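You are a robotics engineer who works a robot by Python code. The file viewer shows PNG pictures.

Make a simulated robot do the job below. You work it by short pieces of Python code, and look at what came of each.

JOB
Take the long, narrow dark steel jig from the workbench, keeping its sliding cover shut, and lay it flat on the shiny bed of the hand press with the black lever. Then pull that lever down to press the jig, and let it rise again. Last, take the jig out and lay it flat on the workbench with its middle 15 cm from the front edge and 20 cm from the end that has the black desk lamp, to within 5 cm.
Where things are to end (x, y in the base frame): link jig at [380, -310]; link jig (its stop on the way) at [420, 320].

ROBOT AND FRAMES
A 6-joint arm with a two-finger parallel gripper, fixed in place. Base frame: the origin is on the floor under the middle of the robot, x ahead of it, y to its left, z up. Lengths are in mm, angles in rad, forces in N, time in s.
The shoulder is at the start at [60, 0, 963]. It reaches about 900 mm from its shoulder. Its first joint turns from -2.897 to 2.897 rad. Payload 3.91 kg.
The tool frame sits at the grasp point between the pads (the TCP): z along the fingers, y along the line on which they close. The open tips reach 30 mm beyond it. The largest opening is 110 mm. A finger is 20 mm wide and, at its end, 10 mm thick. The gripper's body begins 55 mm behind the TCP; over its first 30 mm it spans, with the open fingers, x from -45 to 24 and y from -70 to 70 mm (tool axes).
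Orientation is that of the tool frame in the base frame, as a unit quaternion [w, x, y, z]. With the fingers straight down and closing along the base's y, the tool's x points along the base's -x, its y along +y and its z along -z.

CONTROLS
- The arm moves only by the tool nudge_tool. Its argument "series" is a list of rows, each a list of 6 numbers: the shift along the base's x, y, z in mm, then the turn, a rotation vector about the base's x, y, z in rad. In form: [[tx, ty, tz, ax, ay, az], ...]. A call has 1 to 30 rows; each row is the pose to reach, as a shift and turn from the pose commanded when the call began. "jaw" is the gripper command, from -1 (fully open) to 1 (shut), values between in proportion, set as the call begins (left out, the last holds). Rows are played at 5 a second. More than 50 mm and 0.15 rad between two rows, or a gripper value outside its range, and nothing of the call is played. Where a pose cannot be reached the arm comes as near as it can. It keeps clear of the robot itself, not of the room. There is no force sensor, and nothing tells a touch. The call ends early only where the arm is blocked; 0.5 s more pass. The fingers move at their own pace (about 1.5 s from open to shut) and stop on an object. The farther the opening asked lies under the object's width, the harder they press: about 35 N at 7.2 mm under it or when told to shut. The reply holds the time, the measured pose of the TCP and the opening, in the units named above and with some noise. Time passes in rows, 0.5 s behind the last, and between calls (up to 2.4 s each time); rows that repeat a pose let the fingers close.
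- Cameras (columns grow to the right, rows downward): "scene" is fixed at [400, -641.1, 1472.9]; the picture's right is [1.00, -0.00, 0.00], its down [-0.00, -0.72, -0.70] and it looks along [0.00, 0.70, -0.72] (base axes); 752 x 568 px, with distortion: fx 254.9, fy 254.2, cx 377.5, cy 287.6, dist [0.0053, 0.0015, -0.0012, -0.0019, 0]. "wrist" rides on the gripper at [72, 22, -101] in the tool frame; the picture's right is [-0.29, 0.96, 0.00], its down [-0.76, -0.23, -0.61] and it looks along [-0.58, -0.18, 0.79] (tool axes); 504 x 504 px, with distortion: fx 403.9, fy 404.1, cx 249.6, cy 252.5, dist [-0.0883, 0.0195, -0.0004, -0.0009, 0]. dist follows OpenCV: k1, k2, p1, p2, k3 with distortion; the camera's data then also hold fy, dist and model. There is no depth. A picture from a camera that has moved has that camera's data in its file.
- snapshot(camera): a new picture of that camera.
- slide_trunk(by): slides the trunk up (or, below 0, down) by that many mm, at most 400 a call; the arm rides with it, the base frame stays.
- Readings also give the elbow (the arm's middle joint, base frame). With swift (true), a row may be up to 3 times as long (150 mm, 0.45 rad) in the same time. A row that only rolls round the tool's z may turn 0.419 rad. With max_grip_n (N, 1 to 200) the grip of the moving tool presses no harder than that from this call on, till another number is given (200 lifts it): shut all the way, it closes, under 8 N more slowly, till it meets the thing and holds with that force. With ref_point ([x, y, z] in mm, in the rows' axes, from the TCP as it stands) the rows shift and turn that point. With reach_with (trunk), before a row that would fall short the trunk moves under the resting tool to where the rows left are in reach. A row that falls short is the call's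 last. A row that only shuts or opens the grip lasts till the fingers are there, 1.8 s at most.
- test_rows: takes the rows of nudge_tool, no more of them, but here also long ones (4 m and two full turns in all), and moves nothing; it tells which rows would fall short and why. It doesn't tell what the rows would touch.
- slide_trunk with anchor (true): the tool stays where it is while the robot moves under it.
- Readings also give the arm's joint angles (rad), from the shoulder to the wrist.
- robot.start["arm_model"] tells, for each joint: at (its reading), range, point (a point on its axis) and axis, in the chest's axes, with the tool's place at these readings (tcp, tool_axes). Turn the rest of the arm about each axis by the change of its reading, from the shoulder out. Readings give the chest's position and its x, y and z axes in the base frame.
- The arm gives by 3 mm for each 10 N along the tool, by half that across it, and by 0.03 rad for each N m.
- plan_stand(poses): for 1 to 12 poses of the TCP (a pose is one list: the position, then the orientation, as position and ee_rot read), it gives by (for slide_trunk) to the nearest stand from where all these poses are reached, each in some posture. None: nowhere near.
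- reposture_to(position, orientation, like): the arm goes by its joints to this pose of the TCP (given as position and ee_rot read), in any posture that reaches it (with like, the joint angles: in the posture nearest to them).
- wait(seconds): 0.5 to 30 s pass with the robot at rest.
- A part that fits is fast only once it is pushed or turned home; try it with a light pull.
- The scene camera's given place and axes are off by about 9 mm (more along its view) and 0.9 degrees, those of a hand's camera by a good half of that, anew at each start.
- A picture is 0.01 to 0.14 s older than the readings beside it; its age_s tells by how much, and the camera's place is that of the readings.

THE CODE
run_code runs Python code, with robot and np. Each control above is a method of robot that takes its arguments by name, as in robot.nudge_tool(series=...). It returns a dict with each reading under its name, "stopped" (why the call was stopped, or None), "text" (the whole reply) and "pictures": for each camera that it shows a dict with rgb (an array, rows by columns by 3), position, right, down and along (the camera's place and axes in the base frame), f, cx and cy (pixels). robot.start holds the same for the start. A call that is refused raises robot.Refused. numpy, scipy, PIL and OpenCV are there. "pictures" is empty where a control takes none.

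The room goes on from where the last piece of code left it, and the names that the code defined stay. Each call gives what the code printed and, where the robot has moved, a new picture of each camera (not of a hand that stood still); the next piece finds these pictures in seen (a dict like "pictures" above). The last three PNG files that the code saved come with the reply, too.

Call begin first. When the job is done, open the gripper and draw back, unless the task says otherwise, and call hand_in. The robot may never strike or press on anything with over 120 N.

Request:
begin()

```text
The code runs in /workdir/runs/start0.
t: 0.0
position: [327.6, -43.8, 1234.3]
ee_rot: [-0.001, 0.0, 1.0, 0.0]
width: 110.0
joint angles: [0.161, -0.045, 0.0, 1.183, 0.0, 2.004, -0.161]
elbow: [13.7, 6.5, 1321.0]
trunk travel left (down, up): [-403.0, 187.0]
chest position: [0.5, 1.0, 962.4]
chest axes: [[1.0, 0.0, -0.0001], [0.0, 1.0, -0.0004], [0.0001, 0.0004, 1.0]]
at 0 s; pictures: scene, wrist
```

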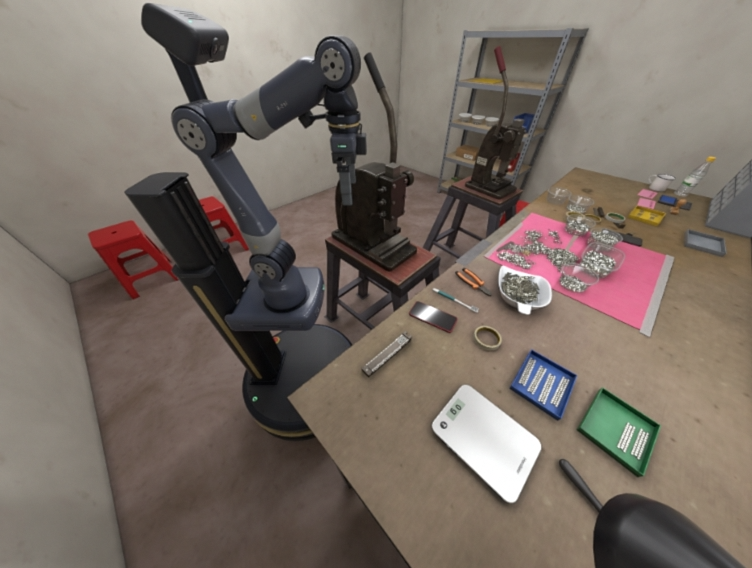

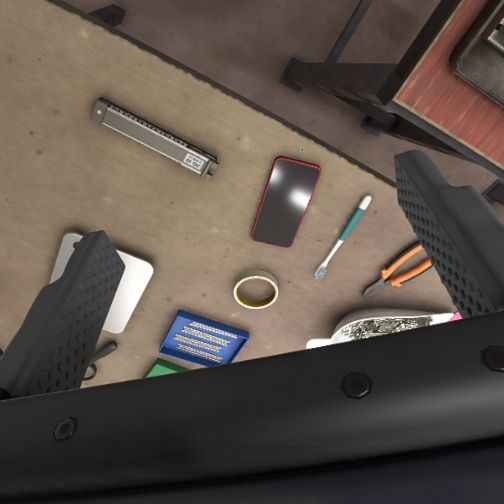

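```python
import numpy as np, cv2
from PIL import Image
s=robot.start
for k,v in s.items():
    if k!='pictures': print(k,v)
for c,p in s['pictures'].items():
    print(c,{k:v for k,v in p.items() if k!='rgb'})
im=Image.fromarray(s['pictures']['scene']['rgb'])
im.crop((300,30,500,300)).resize((1000,1350),Image.LANCZOS).save('a.png')
im.crop((280,250,520,450)).resize((1200,1000),Image.LANCZOS).save('b.png')
Image.fromarray(s['pictures']['wrist']['rgb']).crop((70,70,250,210)).resize((1260,980),Image.LANCZOS).save('c.png')
```

```text
stopped None
text t: 0.0
position: [327.6, -43.8, 1234.3]
ee_rot: [-0.001, 0.0, 1.0, 0.0]
width: 110.0
joint angles: [0.161, -0.045, 0.0, 1.183, 0.0, 2.004, -0.161]
elbow: [13.7, 6.5, 1321.0]
trunk travel left (down, up): [-403.0, 187.0]
chest position: [0.5, 1.0, 962.4]
chest axes: [[1.0, 0.0, -0.0001], [0.0, 1.0, -0.0004], [0.0001, 0.0004, 1.0]]
t 0.0
position [327.6, -43.8, 1234.3]
ee_rot [-0.001, 0.0, 1.0, 0.0]
width 110.0
joint angles [0.161, -0.045, 0.0, 1.183, 0.0, 2.004, -0.161]
elbow [13.7, 6.5, 1321.0]
trunk travel left (down, up) [-403.0, 187.0]
chest position [0.5, 1.0, 962.4]
chest axes [[1.0, 0.0, -0.0001], [0.0, 1.0, -0.0004], [0.0001, 0.0004, 1.0]]
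arm_model {'at': [0.16005, -0.04573, 0.0, 1.18368, -0.00017, 2.00364, -0.16005], 'range': [[-2.86234, 2.86234], [-1.46608, 2.05949], [0.0, 0.0], [0.03491, 2.6529], [-2.86234, 2.86234], [-2.00713, 2.00713], [-3.00197, 3.00197]], 'point': [[60.0, -0.3, -165.5], [60.0, -0.4, 0.2], [55.0, 0.4, 109.2], [13.9, 6.9, 362.4], [122.7, -10.7, 380.3], [327.4, -43.8, 476.1], [327.4, -43.7, 406.1]], 'axis': [[0.0001, 0.0004, -1.0], [0.1594, 0.9872, 0.0004], [0.0, 0.0, 0.0], [0.1594, 0.9872, 0.0004], [0.8961, -0.1448, 0.4195], [0.1594, 0.9872, 0.0003], [0.0001, 0.0003, -1.0]], 'slides': [False, False, False, False, False, False, False], 'tcp': [327.4, -43.7, 271.1], 'tool_axes': [[-1.0, 0.0001, -0.0001], [0.0001, 1.0, 0.0003], [0.0001, 0.0003, -1.0]]}
scene {'position': array([ 400. , -641.1, 1472.9]), 'right': array([ 1.e+00, -8.e-04,  0.e+00]), 'down': array([-6.000e-04, -7.172e-01, -6.968e-01]), 'along': array([ 5.000e-04,  6.968e-01, -7.172e-01]), 'f': 254.9, 'cx': 377.5, 'cy': 287.6, 'fy': 254.2, 'dist': array([ 0.0053,  0.0015, -0.0012, -0.0019,  0.    ]), 'model': 'radial', 'age_s': 0.082}
wrist {'position': array([ 255.7,  -22.2, 1336.7]), 'right': array([ 2.898e-01,  9.571e-01, -2.000e-04]), 'down': array([ 0.76  , -0.23  ,  0.6078]), 'along': array([ 0.5817, -0.1762, -0.7941]), 'f': 403.9, 'cx': 249.6, 'cy': 252.5, 'fy': 404.1, 'dist': array([-0.0883,  0.0195, -0.0004, -0.0009,  0.    ]), 'model': 'radial', 'age_s': 0.019}
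at 0 s; pictures: a.png, b.png, c.png
```

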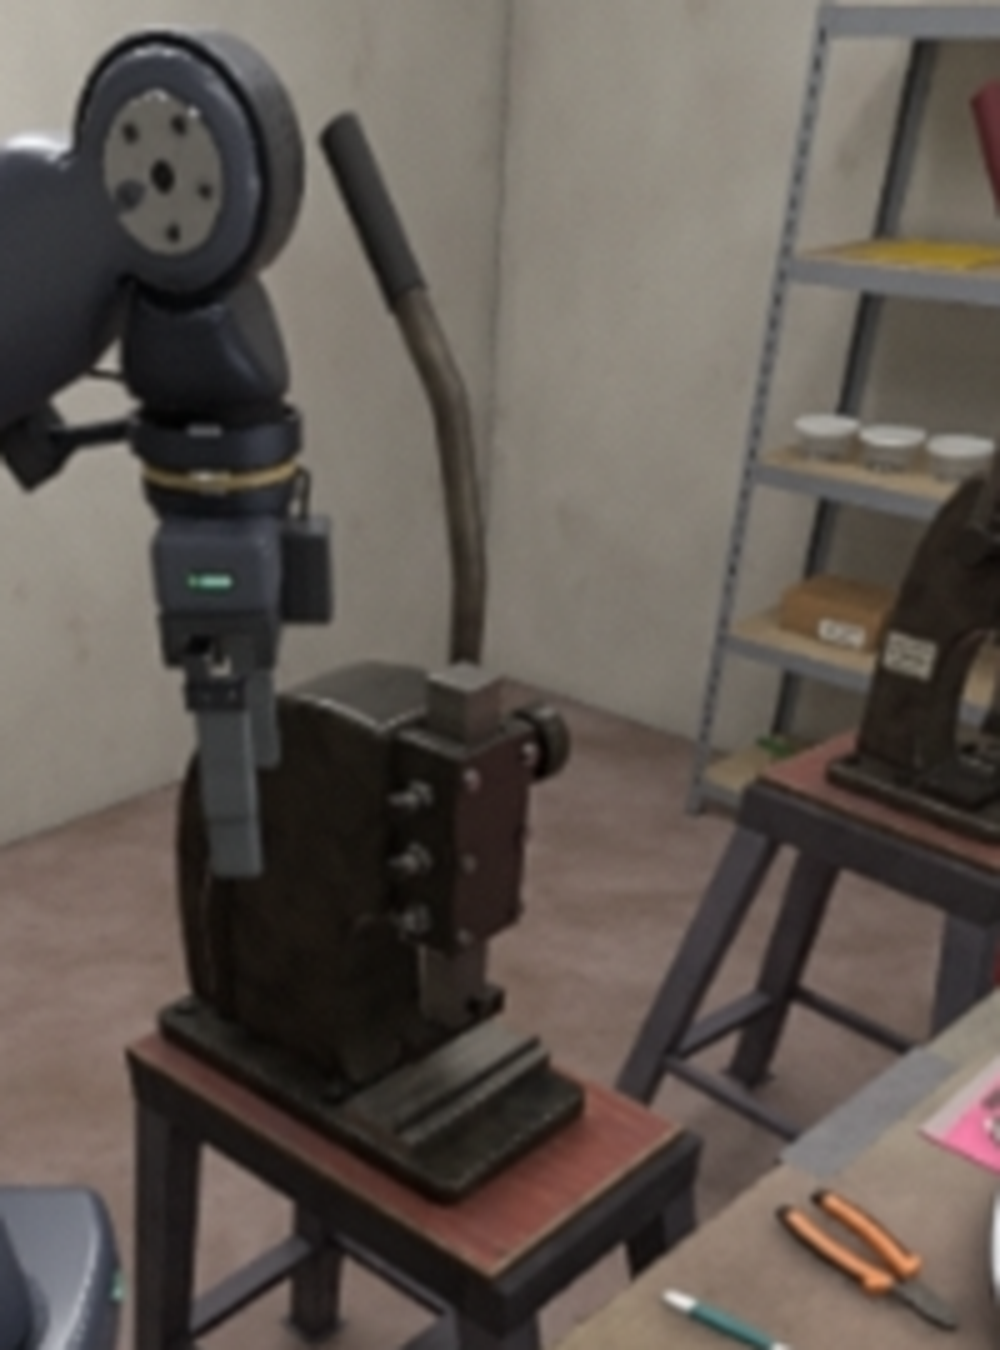

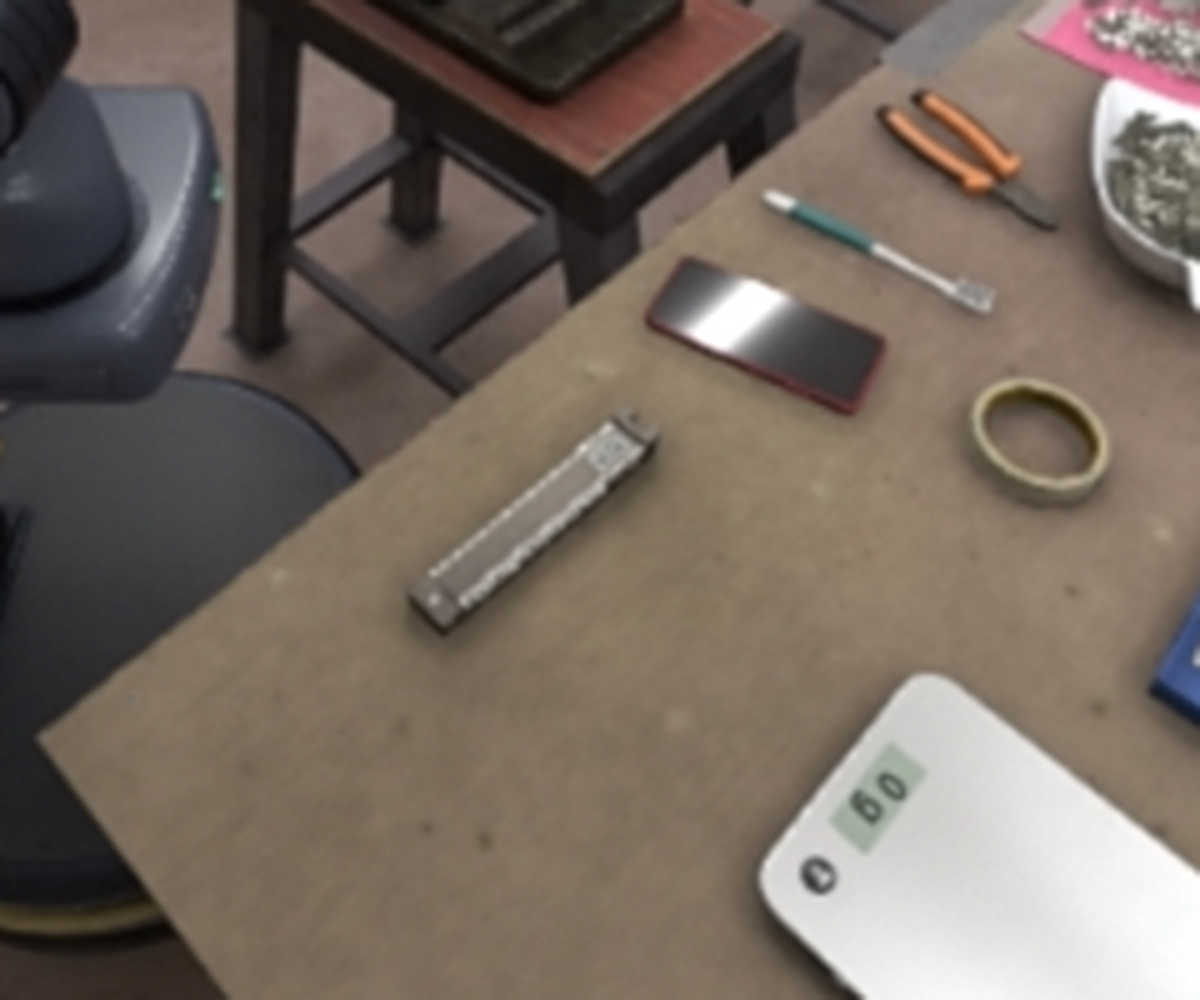

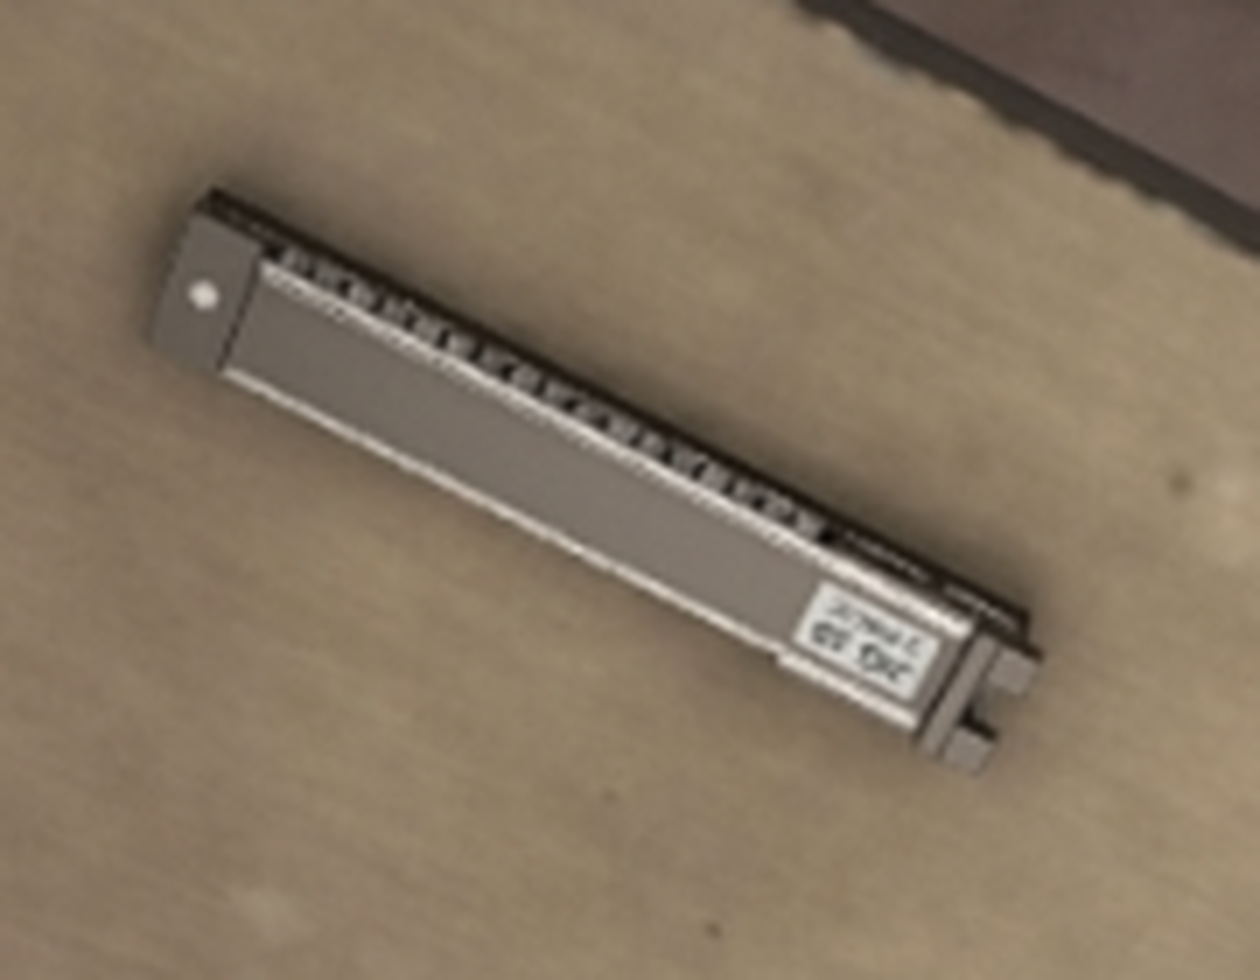

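```python
from scipy.spatial.transform import Rotation as R
np.set_printoptions(precision=3,suppress=True)
def KD(p):
    return np.array([[p['f'],0,p['cx']],[0,p.get('fy',p['f']),p['cy']],[0,0,1.]]), np.array(p.get('dist',np.zeros(5)),float)
def RM(p):
    M=np.array([p['right'],p['down'],p['along']],float)
    u,_,vt=np.linalg.svd(M); return u@vt
def ray(p,u,v):
    K,D=KD(p)
    x=cv2.undistortPointsIter(np.array([[[u,v]]],float),K,D,None,None,(3,50,1e-9))[0,0]
    d=RM(p).T@np.array([x[0],x[1],1.]); return np.array(p['position'],float), d/np.linalg.norm(d)
def proj(p,P):
    K,D=KD(p); P=np.atleast_2d(np.array(P,float))
    Q=(P-np.array(p['position']))@RM(p).T
    return cv2.projectPoints(Q,np.zeros(3),np.zeros(3),K,D)[0][:,0]
def onz(p,u,v,z):
    o,d=ray(p,u,v); return o+d*(z-o[2])/d[2]
def tri(*obs):
    A=np.zeros((3,3));b=np.zeros(3);rs=[]
    for p,u,v in obs:
        o,d=ray(p,u,v);M=np.eye(3)-np.outer(d,d);A+=M;b+=M@o;rs.append((o,M))
    X=np.linalg.solve(A,b)
    return X,[round(float(np.linalg.norm(M@(X-o))),1) for o,M in rs]
S0=s['pictures']['scene'];W0=s['pictures']['wrist']
def cs(x,y,x0,y0,k): return (x0+(x+.5)/k-.5,y0+(y+.5)/k-.5)
print('pin',tri((S0,*cs(435,600,280,250,5)),(W0,*cs(203,295,70,70,7))))
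print('label',tri((S0,*cs(610,452,280,250,5)),(W0,*cs(868,640,70,70,7))))
print('tape',tri((S0,487.5,336),(W0,256,291)))
print('brush end',tri((S0,*cs(768,198,280,250,5)),(W0,367,198)))
print('stand corner',tri((S0,*cs(592,178,280,250,5)),(W0,393,100)))
for z in [740,760,780,800,850]:
    print(z,onz(S0,288,397,z),onz(S0,412,567,z),onz(S0,456,263,z))
```

```text
pin (array([ 369.345, -286.693,  756.352]), [1.5, 1.5])
label (array([ 481.912, -182.991,  756.275]), [2.9, 2.9])
tape (array([ 768.783, -166.993,  757.228]), [4.3, 4.3])
brush end (array([629.475,  66.973, 741.399]), [7.7, 7.7])
stand corner (array([495.63 , 138.741, 690.314]), [7.1, 7.1])
740 [ 148.048 -360.84   740.   ] [ 467.74  -684.839  740.   ] [748.323 222.694 740.   ]
760 [ 154.923 -368.488  760.   ] [ 465.892 -683.646  760.   ] [738.818 199.122 760.   ]
780 [ 161.799 -376.136  780.   ] [ 464.043 -682.452  780.   ] [729.312 175.55  780.   ]
800 [ 168.674 -383.784  800.   ] [ 462.195 -681.258  800.   ] [719.807 151.978 800.   ]
850 [ 185.863 -402.904  850.   ] [ 457.573 -678.275  850.   ] [696.044  93.048 850.   ]
at 0 s; pictures: none, as the robot has not moved
```

```python
for z in [690,720,750,780,810]:
    print(z,proj(S0,[420,320,z]))
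for nm,(x,y) in dict(c1=(128,1052),c2=(495,1278),c3=(685,1130),b1=(160,1020),b2=(450,1190),b3=(582,1095)).items():
    print(nm,[onz(S0,*cs(x,y,300,30,5),z) for z in (670,690,710)])
def ony(p,u,v,P0,n):
    o,d=ray(p,u,v);n=np.array(n,float);return o+d*((np.array(P0)-o)@n)/(d@n)
e1=np.array([1,1,0])/2**.5
for off in (0,50,100):
    print(off,[ony(S0,*cs(x,y,300,30,5),np.array([420,320,0])+off*e1,e1) for x,y in [(340,120),(405,300),(455,400),(465,660),(545,740),(465,680),(455,1020)]])
```

```text
690 [[381.483 257.9  ]]
720 [[381.551 252.974]]
750 [[381.622 247.868]]
780 [[381.695 242.573]]
810 [[381.771 237.077]]
c1 [array([120.899, 495.521, 670.   ]), array([127.851, 467.208, 690.   ]), array([134.804, 438.895, 710.   ])]
c2 [array([494.164, 153.748, 670.   ]), array([491.818, 133.949, 690.   ]), array([489.473, 114.149, 710.   ])]
c3 [array([696.691, 362.457, 670.   ]), array([689.3  , 337.459, 690.   ]), array([681.91, 312.46, 710.  ])]
b1 [array([147.667, 555.881, 670.   ]), array([153.952, 526.065, 690.   ]), array([160.238, 496.248, 710.   ])]
b2 [array([458.25 , 271.851, 670.   ]), array([456.799, 249.11 , 690.   ]), array([455.348, 226.368, 710.   ])]
b3 [array([599.603, 420.067, 670.   ]), array([594.631, 393.633, 690.   ]), array([589.659, 367.2  , 710.   ])]
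0 [array([ 373.222,  366.778, 1412.167]), array([ 411.011,  328.989, 1335.016]), array([ 441.639,  298.361, 1290.85 ]), array([ 453.297,  286.703, 1143.827]), array([ 506.822,  233.178, 1111.188]), array([ 453.814,  286.186, 1130.764]), array([456.731, 283.269, 853.048])]
50 [array([ 371.292,  439.419, 1407.79 ]), array([ 411.805,  398.906, 1325.079]), array([ 444.64 ,  366.07 , 1277.729]), array([ 457.138,  353.573, 1120.109]), array([ 514.521,  296.19 , 1085.118]), array([ 457.692,  353.019, 1106.105]), array([460.82 , 349.891, 808.373])]
100 [array([ 369.362,  512.059, 1403.413]), array([ 412.598,  468.823, 1315.141]), array([ 447.641,  433.78 , 1264.608]), array([ 460.979,  420.442, 1096.392]), array([ 522.22 ,  359.201, 1059.049]), array([ 461.571,  419.851, 1081.446]), array([464.909, 416.513, 763.699])]
at 0 s; pictures: none, as the robot has not moved
```

```python
def q2R(q): return R.from_quat([q[1],q[2],q[3],q[0]])
def R2q(r):
    x,y,z,w=r.as_quat(); return [float(w),float(x),float(y),float(z)]
class St: pass
st=St(); st.p=np.array(s['position'],float); st.r=R.from_matrix(np.array([[-1,0,0],[0,1,0],[0,0,-1.]])); st.last=s
R0=st.r
def down(yaw): return R.from_euler('z',yaw,degrees=True)*R0
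def show(r):
    print('t',r['t'],'pos',r['position'],'q',r['ee_rot'],'w',r['width'],'J',r['joint angles'],'elb',r['elbow'],'trunk',r['trunk travel left (down, up)'],'STOP' if r['stopped'] else '',r['stopped'] or '')
def rows_for(poses):
    return [list(map(float,np.r_[np.array(p)-st.p,(r*st.r.inv()).as_rotvec()])) for p,r in poses]
def interp(p0,r0,p1,r1,step=30,astep=0.1):
    p0=np.array(p0,float);p1=np.array(p1,float)
    rv=(r1*r0.inv()).as_rotvec()
    n=int(max(1,np.ceil(np.linalg.norm(p1-p0)/step),np.ceil(np.linalg.norm(rv)/astep)))
    return [(p0+(p1-p0)*i/n,R.from_rotvec(rv*i/n)*r0) for i in range(1,n+1)]
def play(poses,quiet=False,**kw):
    for i in range(0,len(poses),30):
        ch=poses[i:i+30]
        r=robot.nudge_tool(series=rows_for(ch),**kw); st.last=r
        st.p,st.r=np.array(ch[-1][0],float),ch[-1][1]
        err=np.array(r['position'])-st.p; aerr=(q2R(r['ee_rot'])*st.r.inv()).as_rotvec()
        if r['stopped'] or np.linalg.norm(err)>15:
            print('!!',r['text']); 
            if r['stopped']: sync(r)
            return r
    if not quiet: show(r); print('   err',err,aerr)
    return r
def sync(r):
    st.p=np.array(r['position'],float); st.r=q2R(r['ee_rot']); st.last=r
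def move(p=None,r=None,step=30,astep=0.1,hold=0,**kw):
    p=st.p if p is None else p; r=st.r if r is None else r
    ps=interp(st.p,st.r,p,r,step,astep); ps+= [ps[-1]]*hold
    return play(ps,**kw)
def test(poses):
    r=robot.test_rows(series=rows_for(poses)); print(r['text']); return r
def snap(c='wrist'): return robot.snapshot(camera=c)['pictures'][c]
def crop(p,box,k,name,gamma=1.0):
    a=p['rgb']
    if gamma!=1: a=(255*(a/255.)**gamma).astype(np.uint8)
    Image.fromarray(a).crop(box).resize((int((box[2]-box[0])*k),int((box[3]-box[1])*k)),Image.BICUBIC).save(name)
r=move([327.6,-43.8,1234.3],down(80))
print(r['text'])
W1=snap()
crop(W1,(0,0,504,504),2,'a.png',0.7)
```

```text
t 3.2 pos [327.3, -43.4, 1233.9] q [0.0, -0.644, 0.765, -0.001] w 110.0 J [0.157, -0.047, 0.0, 1.187, -0.002, 2.0, -1.559] elb [12.0, 6.3, 1323.9] trunk [-403.0, 187.0]  
   err [-0.3  0.4 -0.4] [-0.002 -0.001  0.003]
t: 3.2
position: [327.3, -43.4, 1233.9]
ee_rot: [0.0, -0.644, 0.765, -0.001]
width: 110.0
joint angles: [0.157, -0.047, 0.0, 1.187, -0.002, 2.0, -1.559]
elbow: [12.0, 6.3, 1323.9]
joints allow a turn about the tool's z of: [4.538, -1.396]
trunk travel left (down, up): [-403.0, 187.0]
chest position: [0.6, 1.0, 962.4]
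chest axes: [[1.0, 0.0, -0.0001], [0.0, 1.0, -0.0004], [0.0001, 0.0004, 1.0]]
at 3 s; pictures: scene, wrist, a.png
```

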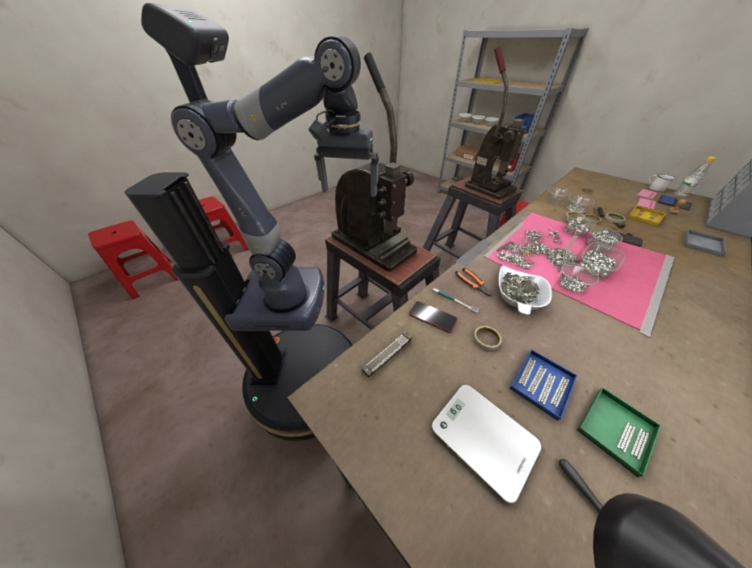

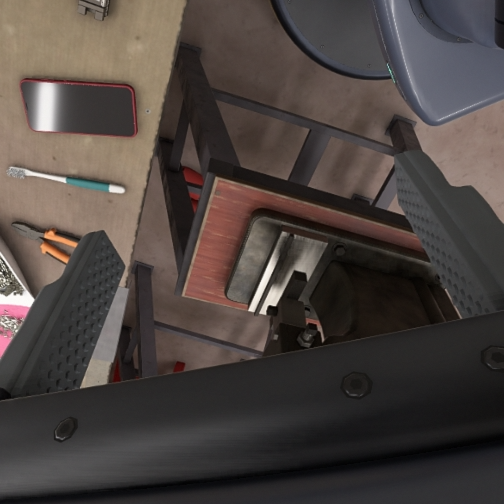

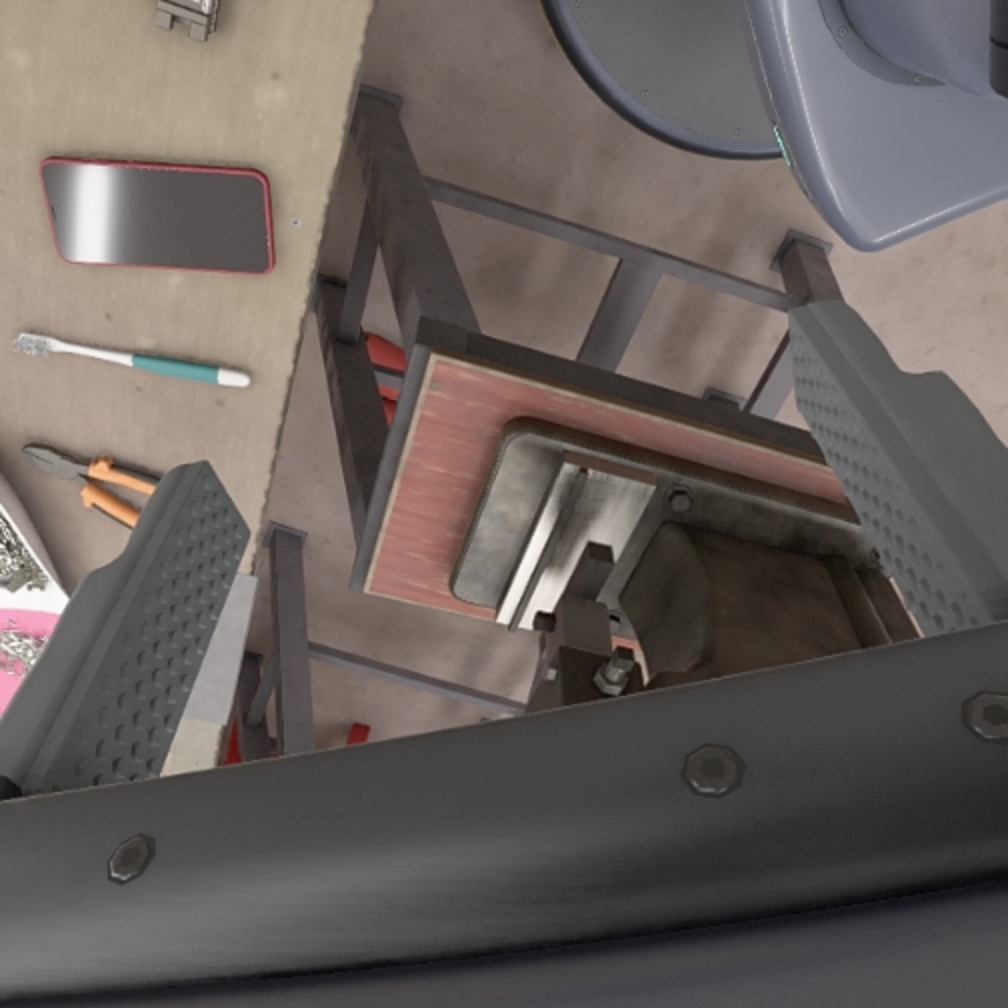

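```python
A=lambda x,y:(S0,*cs(x,y,300,30,5))
B=lambda x,y:(W1,*cs(x,y,0,0,2))
print('c2',tri(A(495,1278),B(432,353)),tri((W0,393,100),B(432,353)))
print('c3',tri(A(685,1130),B(364,592)))
print('bed near back',tri(A(337,1107),B(655,488)))
print('rail near',tri(A(402,1135),B(565,462)))
print('rail far',tri(A(540,1042),B(497,622)))
print('brush',tri((S0,*cs(768,198,280,250,5)),B(249,380)),tri((W0,367,198),B(249,380)))
print('nail',tri((W0,302.5,149),B(296,222)))
```

```text
c2 (array([497.365, 158.292, 667.55 ]), [3.2, 3.2]) (array([472.8  , 122.077, 763.574]), [2.1, 2.1])
c3 (array([705.847, 375.368, 668.701]), [9.6, 9.6])
bed near back (array([358.049, 359.564, 706.593]), [9.6, 9.6])
rail near (array([418.205, 271.942, 741.163]), [7.0, 7.0])
rail far (array([555.601, 410.601, 750.432]), [9.6, 9.6])
brush (array([634.095,  87.277, 717.65 ]), [4.9, 4.9]) (array([581.409,  55.996, 825.709]), [2.3, 2.3])
nail (array([496.571, -17.326, 793.362]), [1.3, 1.3])
at 3 s; pictures: none, as the robot has not moved
```

```python
V={'W0':W0,'W1':W1}
move([380,20,1020],down(80)); V['W2']=snap(); crop(V['W2'],(0,0,504,504),2,'a.png',0.7)
move([600,60,1020],down(140)); V['W3']=snap(); crop(V['W3'],(0,0,504,504),2,'b.png',0.7)
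```

```text
t 5.8 pos [379.8, 20.8, 1018.8] q [0.0, -0.643, 0.766, -0.001] w 110.0 J [-0.066, 0.08, 0.0, 1.714, -0.002, 1.346, -1.33] elb [58.8, 0.5, 1327.6] trunk [-403.0, 187.0]  
   err [-0.2  0.8 -1.2] [-0.002 -0.001  0.   ]
t 9.2 pos [598.7, 60.7, 1019.3] q [0.001, 0.94, -0.341, -0.001] w 110.0 J [-0.112, 0.684, 0.0, 0.911, 0.0, 1.546, -2.334] elb [267.6, 23.1, 1263.7] trunk [-403.0, 187.0]  
   err [-1.3  0.7 -0.7] [-0.001  0.003  0.002]
at 9 s; pictures: scene, wrist, a.png, b.png
```

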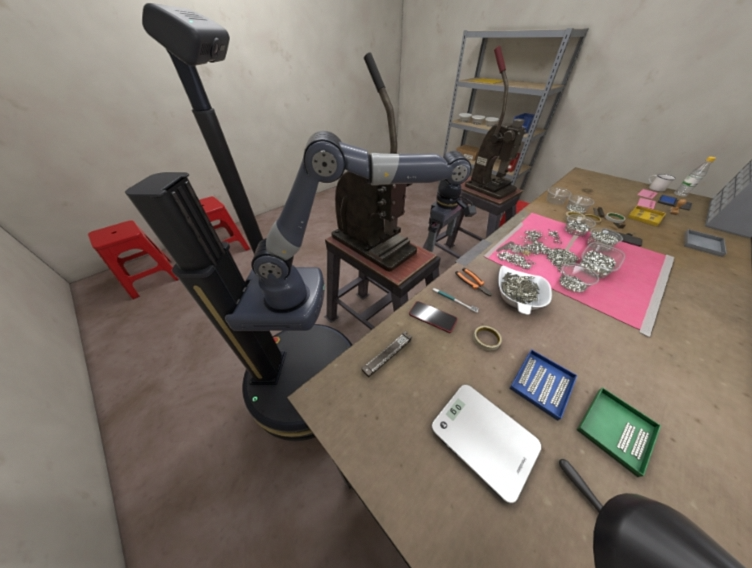

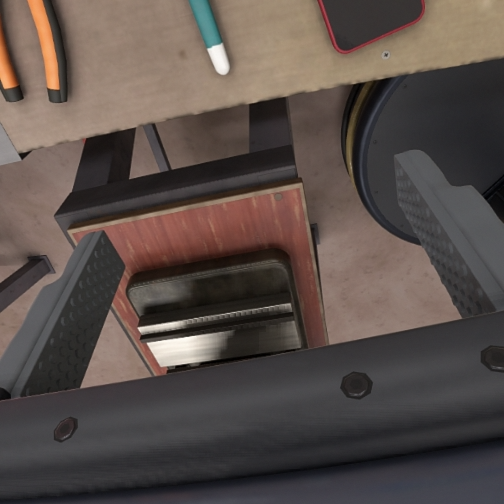

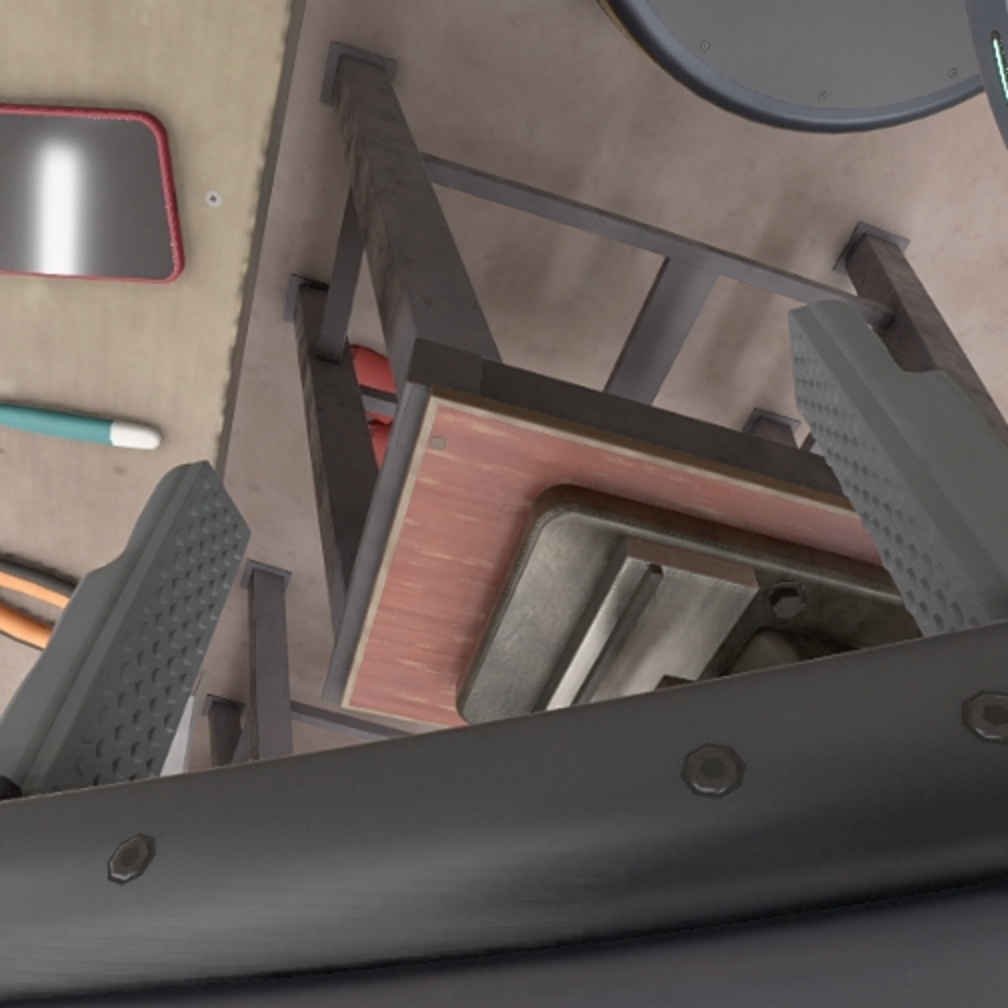

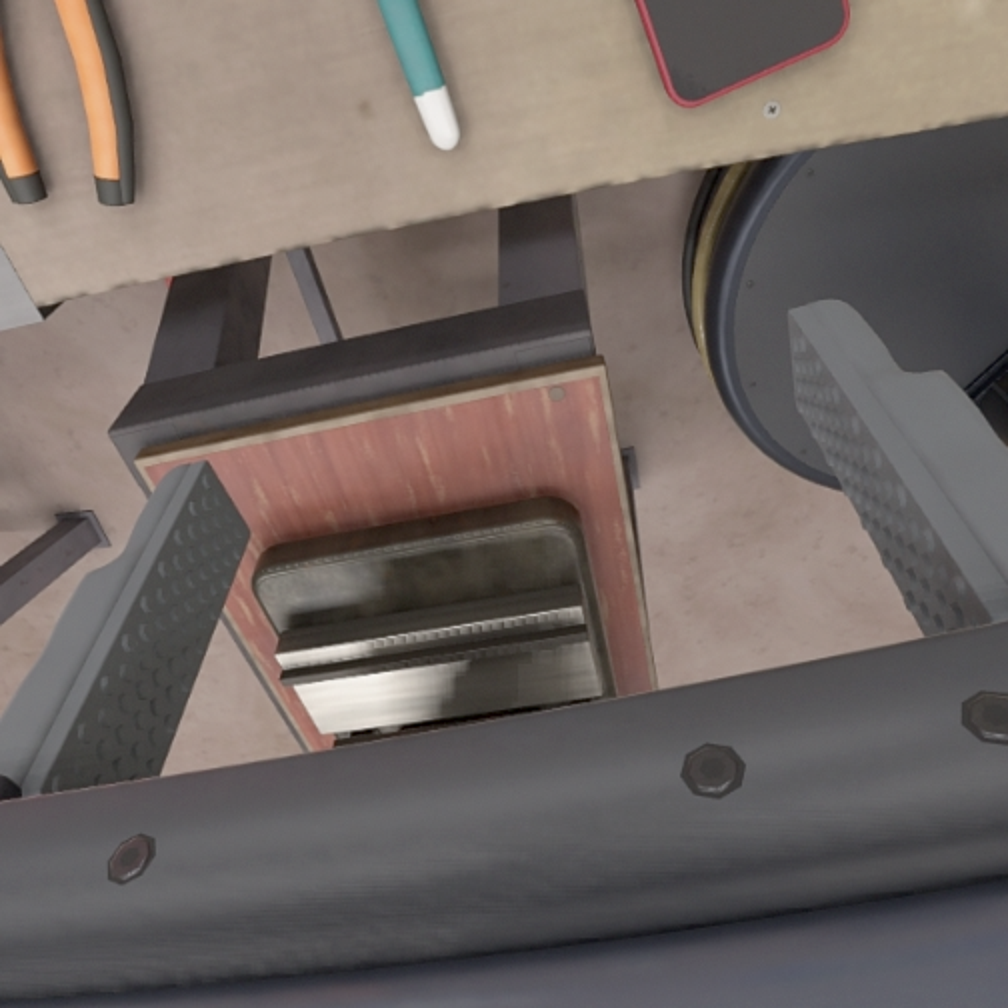

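```python
def tilt(yaw,t):
    # tool down with yaw, then fingers tipped by t degrees toward the yaw heading
    return R.from_euler('z',yaw,degrees=True)*R.from_euler('y',-t,degrees=True)*R0
print(tilt(45,45).as_matrix())
test(interp(st.p,st.r,[620,80,1000],tilt(140,50),60,0.2))
print()
test(interp(st.p,st.r,[330,60,980],tilt(70,55),60,0.2))
```

```text
[[-0.5   -0.707  0.5  ]
 [-0.5    0.707  0.5  ]
 [-0.707 -0.    -0.707]]
would fall short: row 4, 5 (row 4: joint 5 at its end (1 is at the shoulder); short by 8.0 mm and 0.209 rad; no clear posture reaches the last pose from here; it does with the tool turned by [0.262, -0.209, -0.401] rad about the base axes; with reach_with the robot looks for a place from which the rows are in reach)

every row is in reach
at 9 s; pictures: scene, wrist
```

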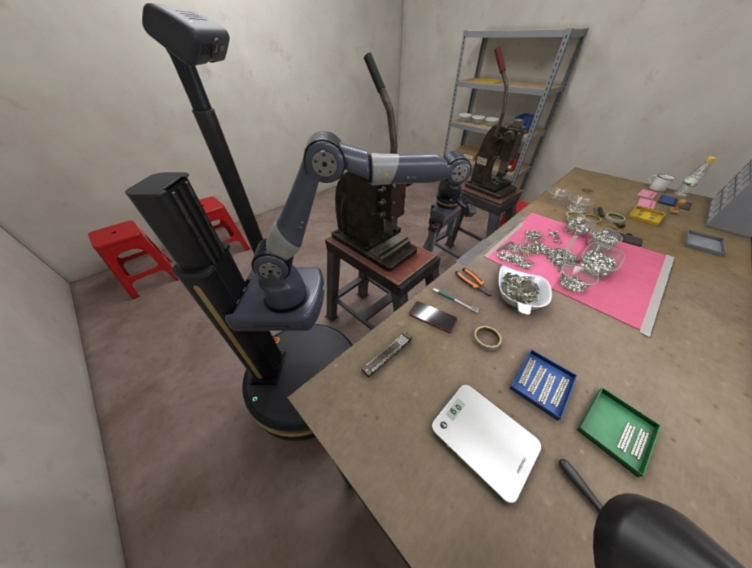

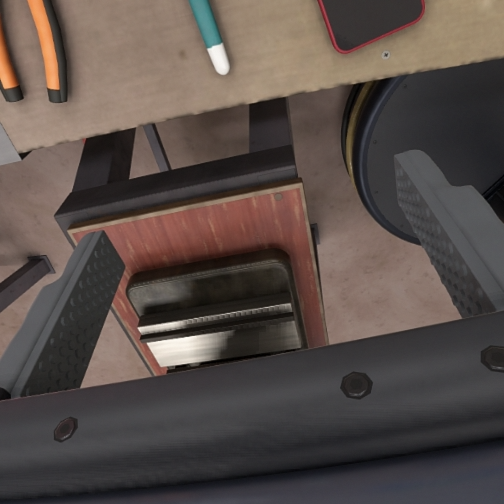

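```python
move([560,60,1000],tilt(125,28)); V['W4']=snap(); crop(V['W4'],(0,0,504,400),2.5,'a.png',0.6)
move([450,20,980],tilt(100,45)); V['W5']=snap(); crop(V['W5'],(0,0,504,400),2.5,'b.png',0.6)
move([330,60,930],tilt(75,50)); V['W6']=snap(); crop(V['W6'],(0,0,504,400),2.5,'c.png',0.6)
```

```text
t 10.8 pos [560.2, 61.8, 1000.2] q [-0.113, 0.862, -0.447, -0.213] w 110.0 J [0.033, 0.742, 0.0, 0.946, 0.391, 1.745, -2.208] elb [282.9, -6.2, 1251.1] trunk [-403.0, 187.0]  
   err [0.2 1.8 0.2] [ 0.001 -0.005  0.002]
t 12.5 pos [449.0, 21.9, 980.5] q [-0.245, 0.709, -0.593, -0.293] w 110.0 J [0.286, 0.482, 0.0, 1.539, 0.686, 1.545, -2.204] elb [196.2, -37.4, 1300.0] trunk [-403.0, 187.0]  
   err [-1.   1.9  0.5] [-0.002 -0.     0.003]
t 14.6 pos [331.2, 61.4, 928.4] q [0.333, -0.552, 0.72, 0.256] w 110.0 J [0.379, 0.187, 0.0, 2.197, 0.979, 1.152, -2.295] elb [94.9, -16.5, 1324.6] trunk [-403.0, 187.0]  
   err [ 1.2  1.4 -1.6] [-0.005  0.002 -0.   ]
at 15 s; pictures: scene, wrist, a.png, b.png, c.png
```

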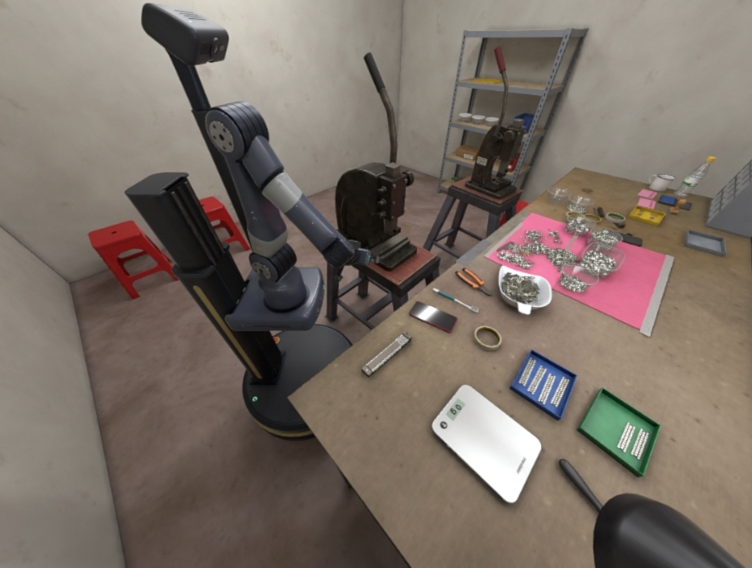

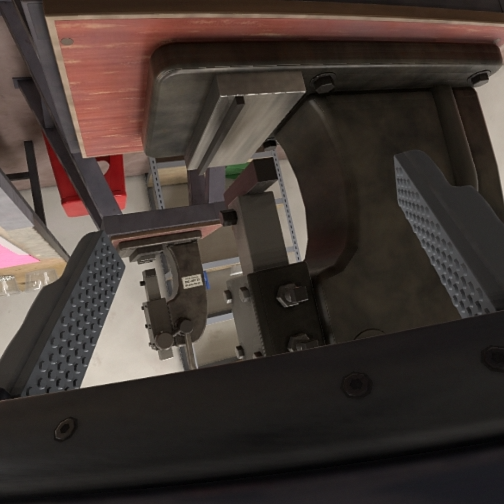

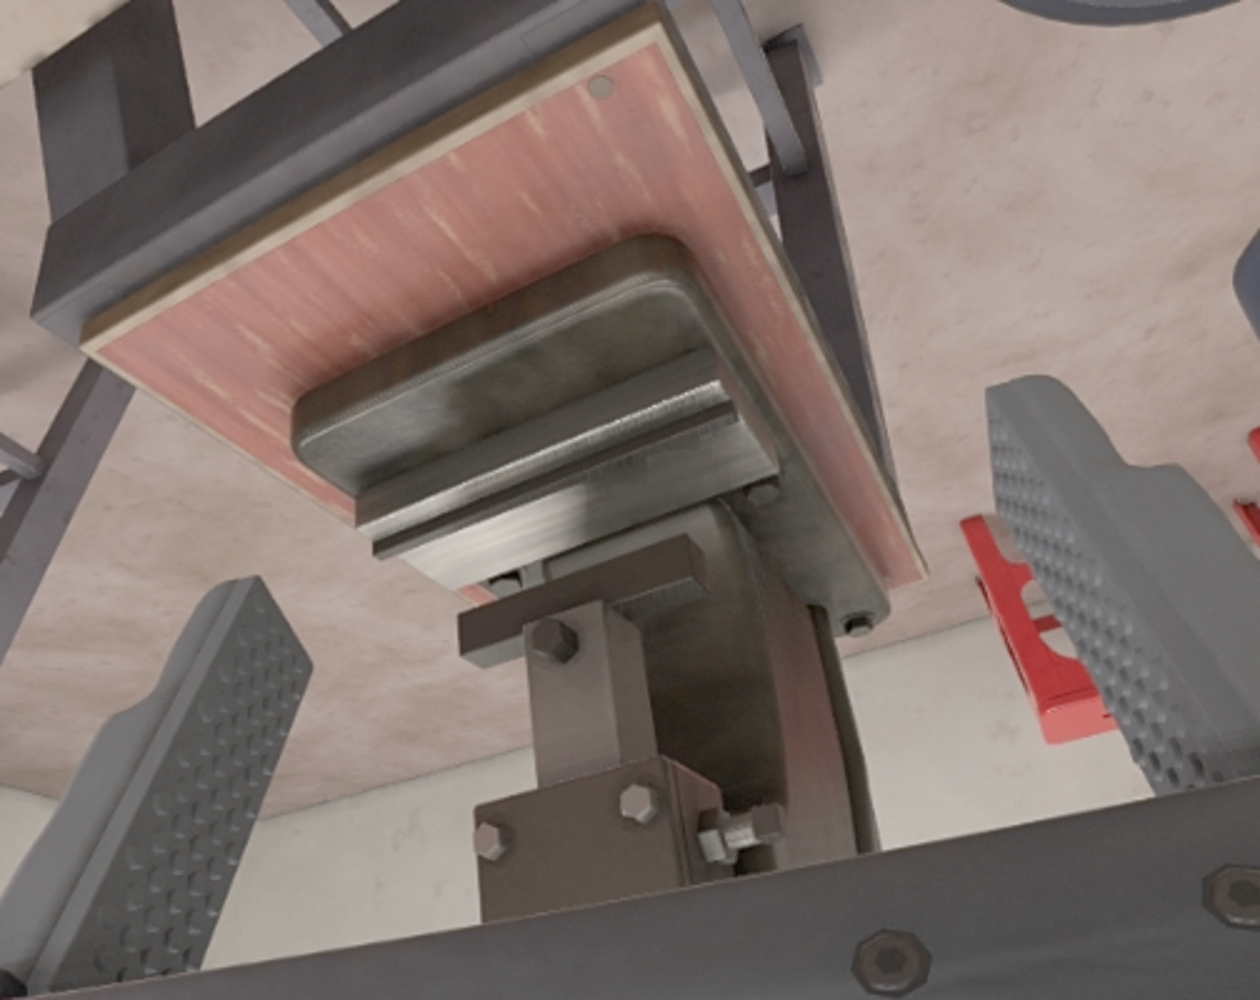

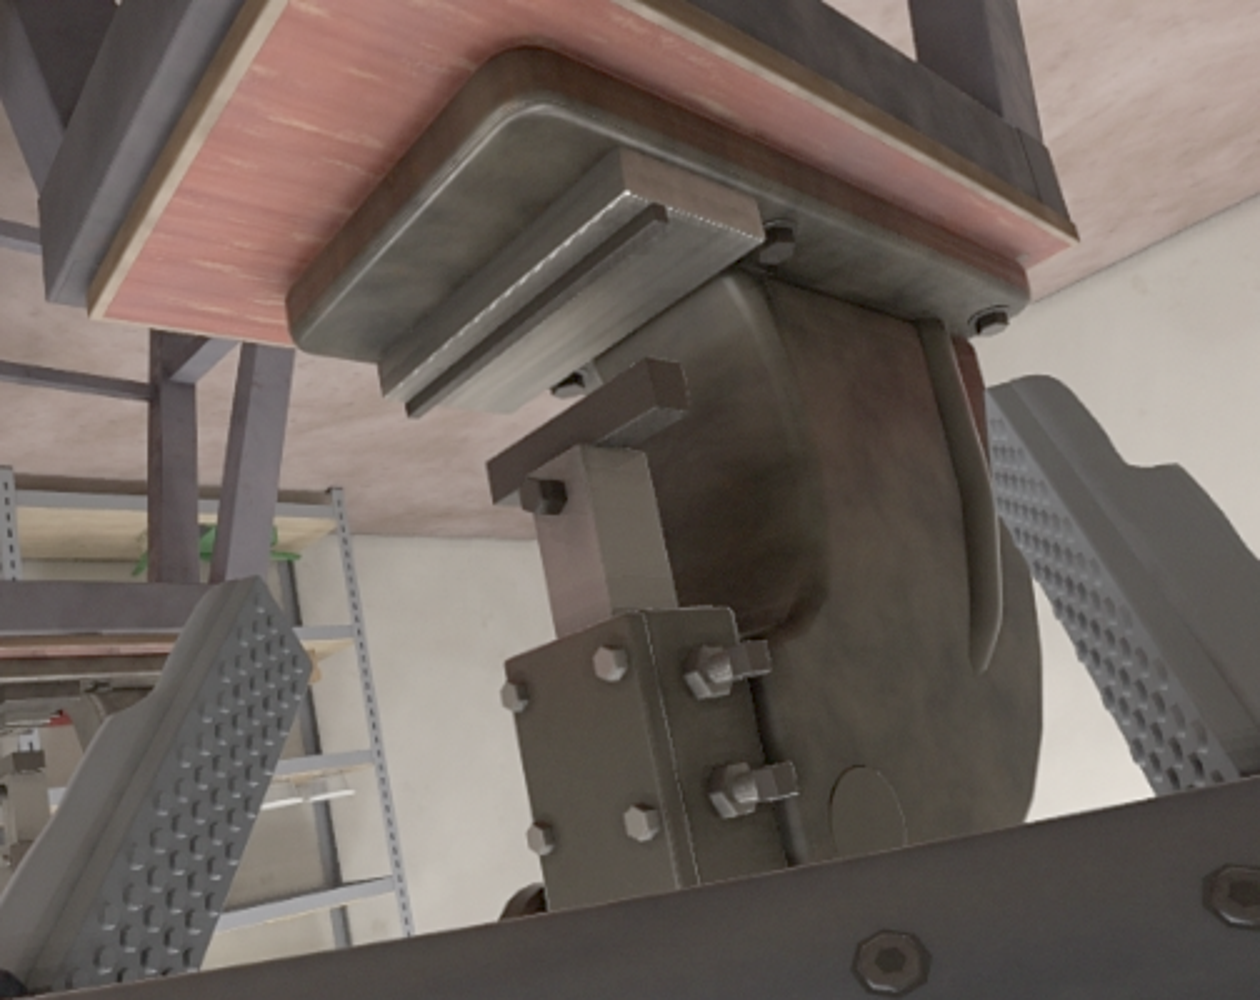

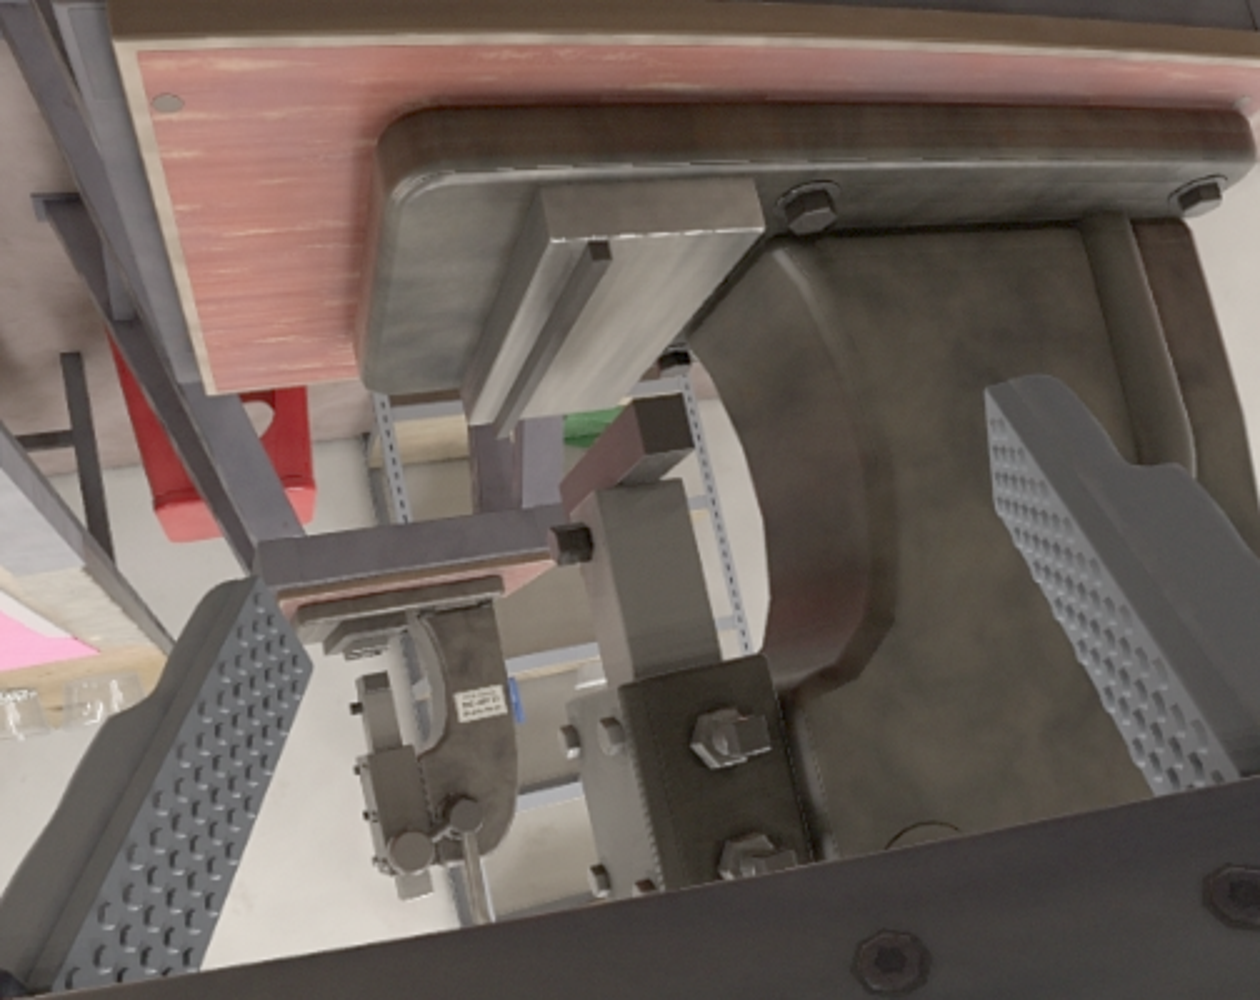

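```python
move([350,20,1200],tilt(85,60)); V['W7']=snap(); crop(V['W7'],(0,0,504,400),2.5,'a.png',0.6)
t=test(interp(st.p,st.r,[600,150,1200],tilt(120,50),60,0.2))
if 'every' in t['text']:
    move([600,150,1200],tilt(120,50)); V['W8']=snap(); crop(V['W8'],(0,0,504,400),2.5,'b.png',0.6)
```

```text
t 17.1 pos [351.5, 21.2, 1199.3] q [0.366, -0.585, 0.639, 0.338] w 110.0 J [0.515, 0.028, 0.0, 1.527, 1.007, 1.95, -1.778] elb [43.6, 11.4, 1324.8] trunk [-403.0, 187.0]  
   err [ 1.5  1.2 -0.7] [-0.003  0.004  0.001]
would fall short: row 4, 5 (row 4: joint 5 at its end (1 is at the shoulder); short by 36.0 mm and 0.087 rad; the last pose is in reach with the trunk moved by 150.0 mm; with reach_with the robot looks for a place from which the rows are in reach)
at 17 s; pictures: scene, wrist, a.png
```

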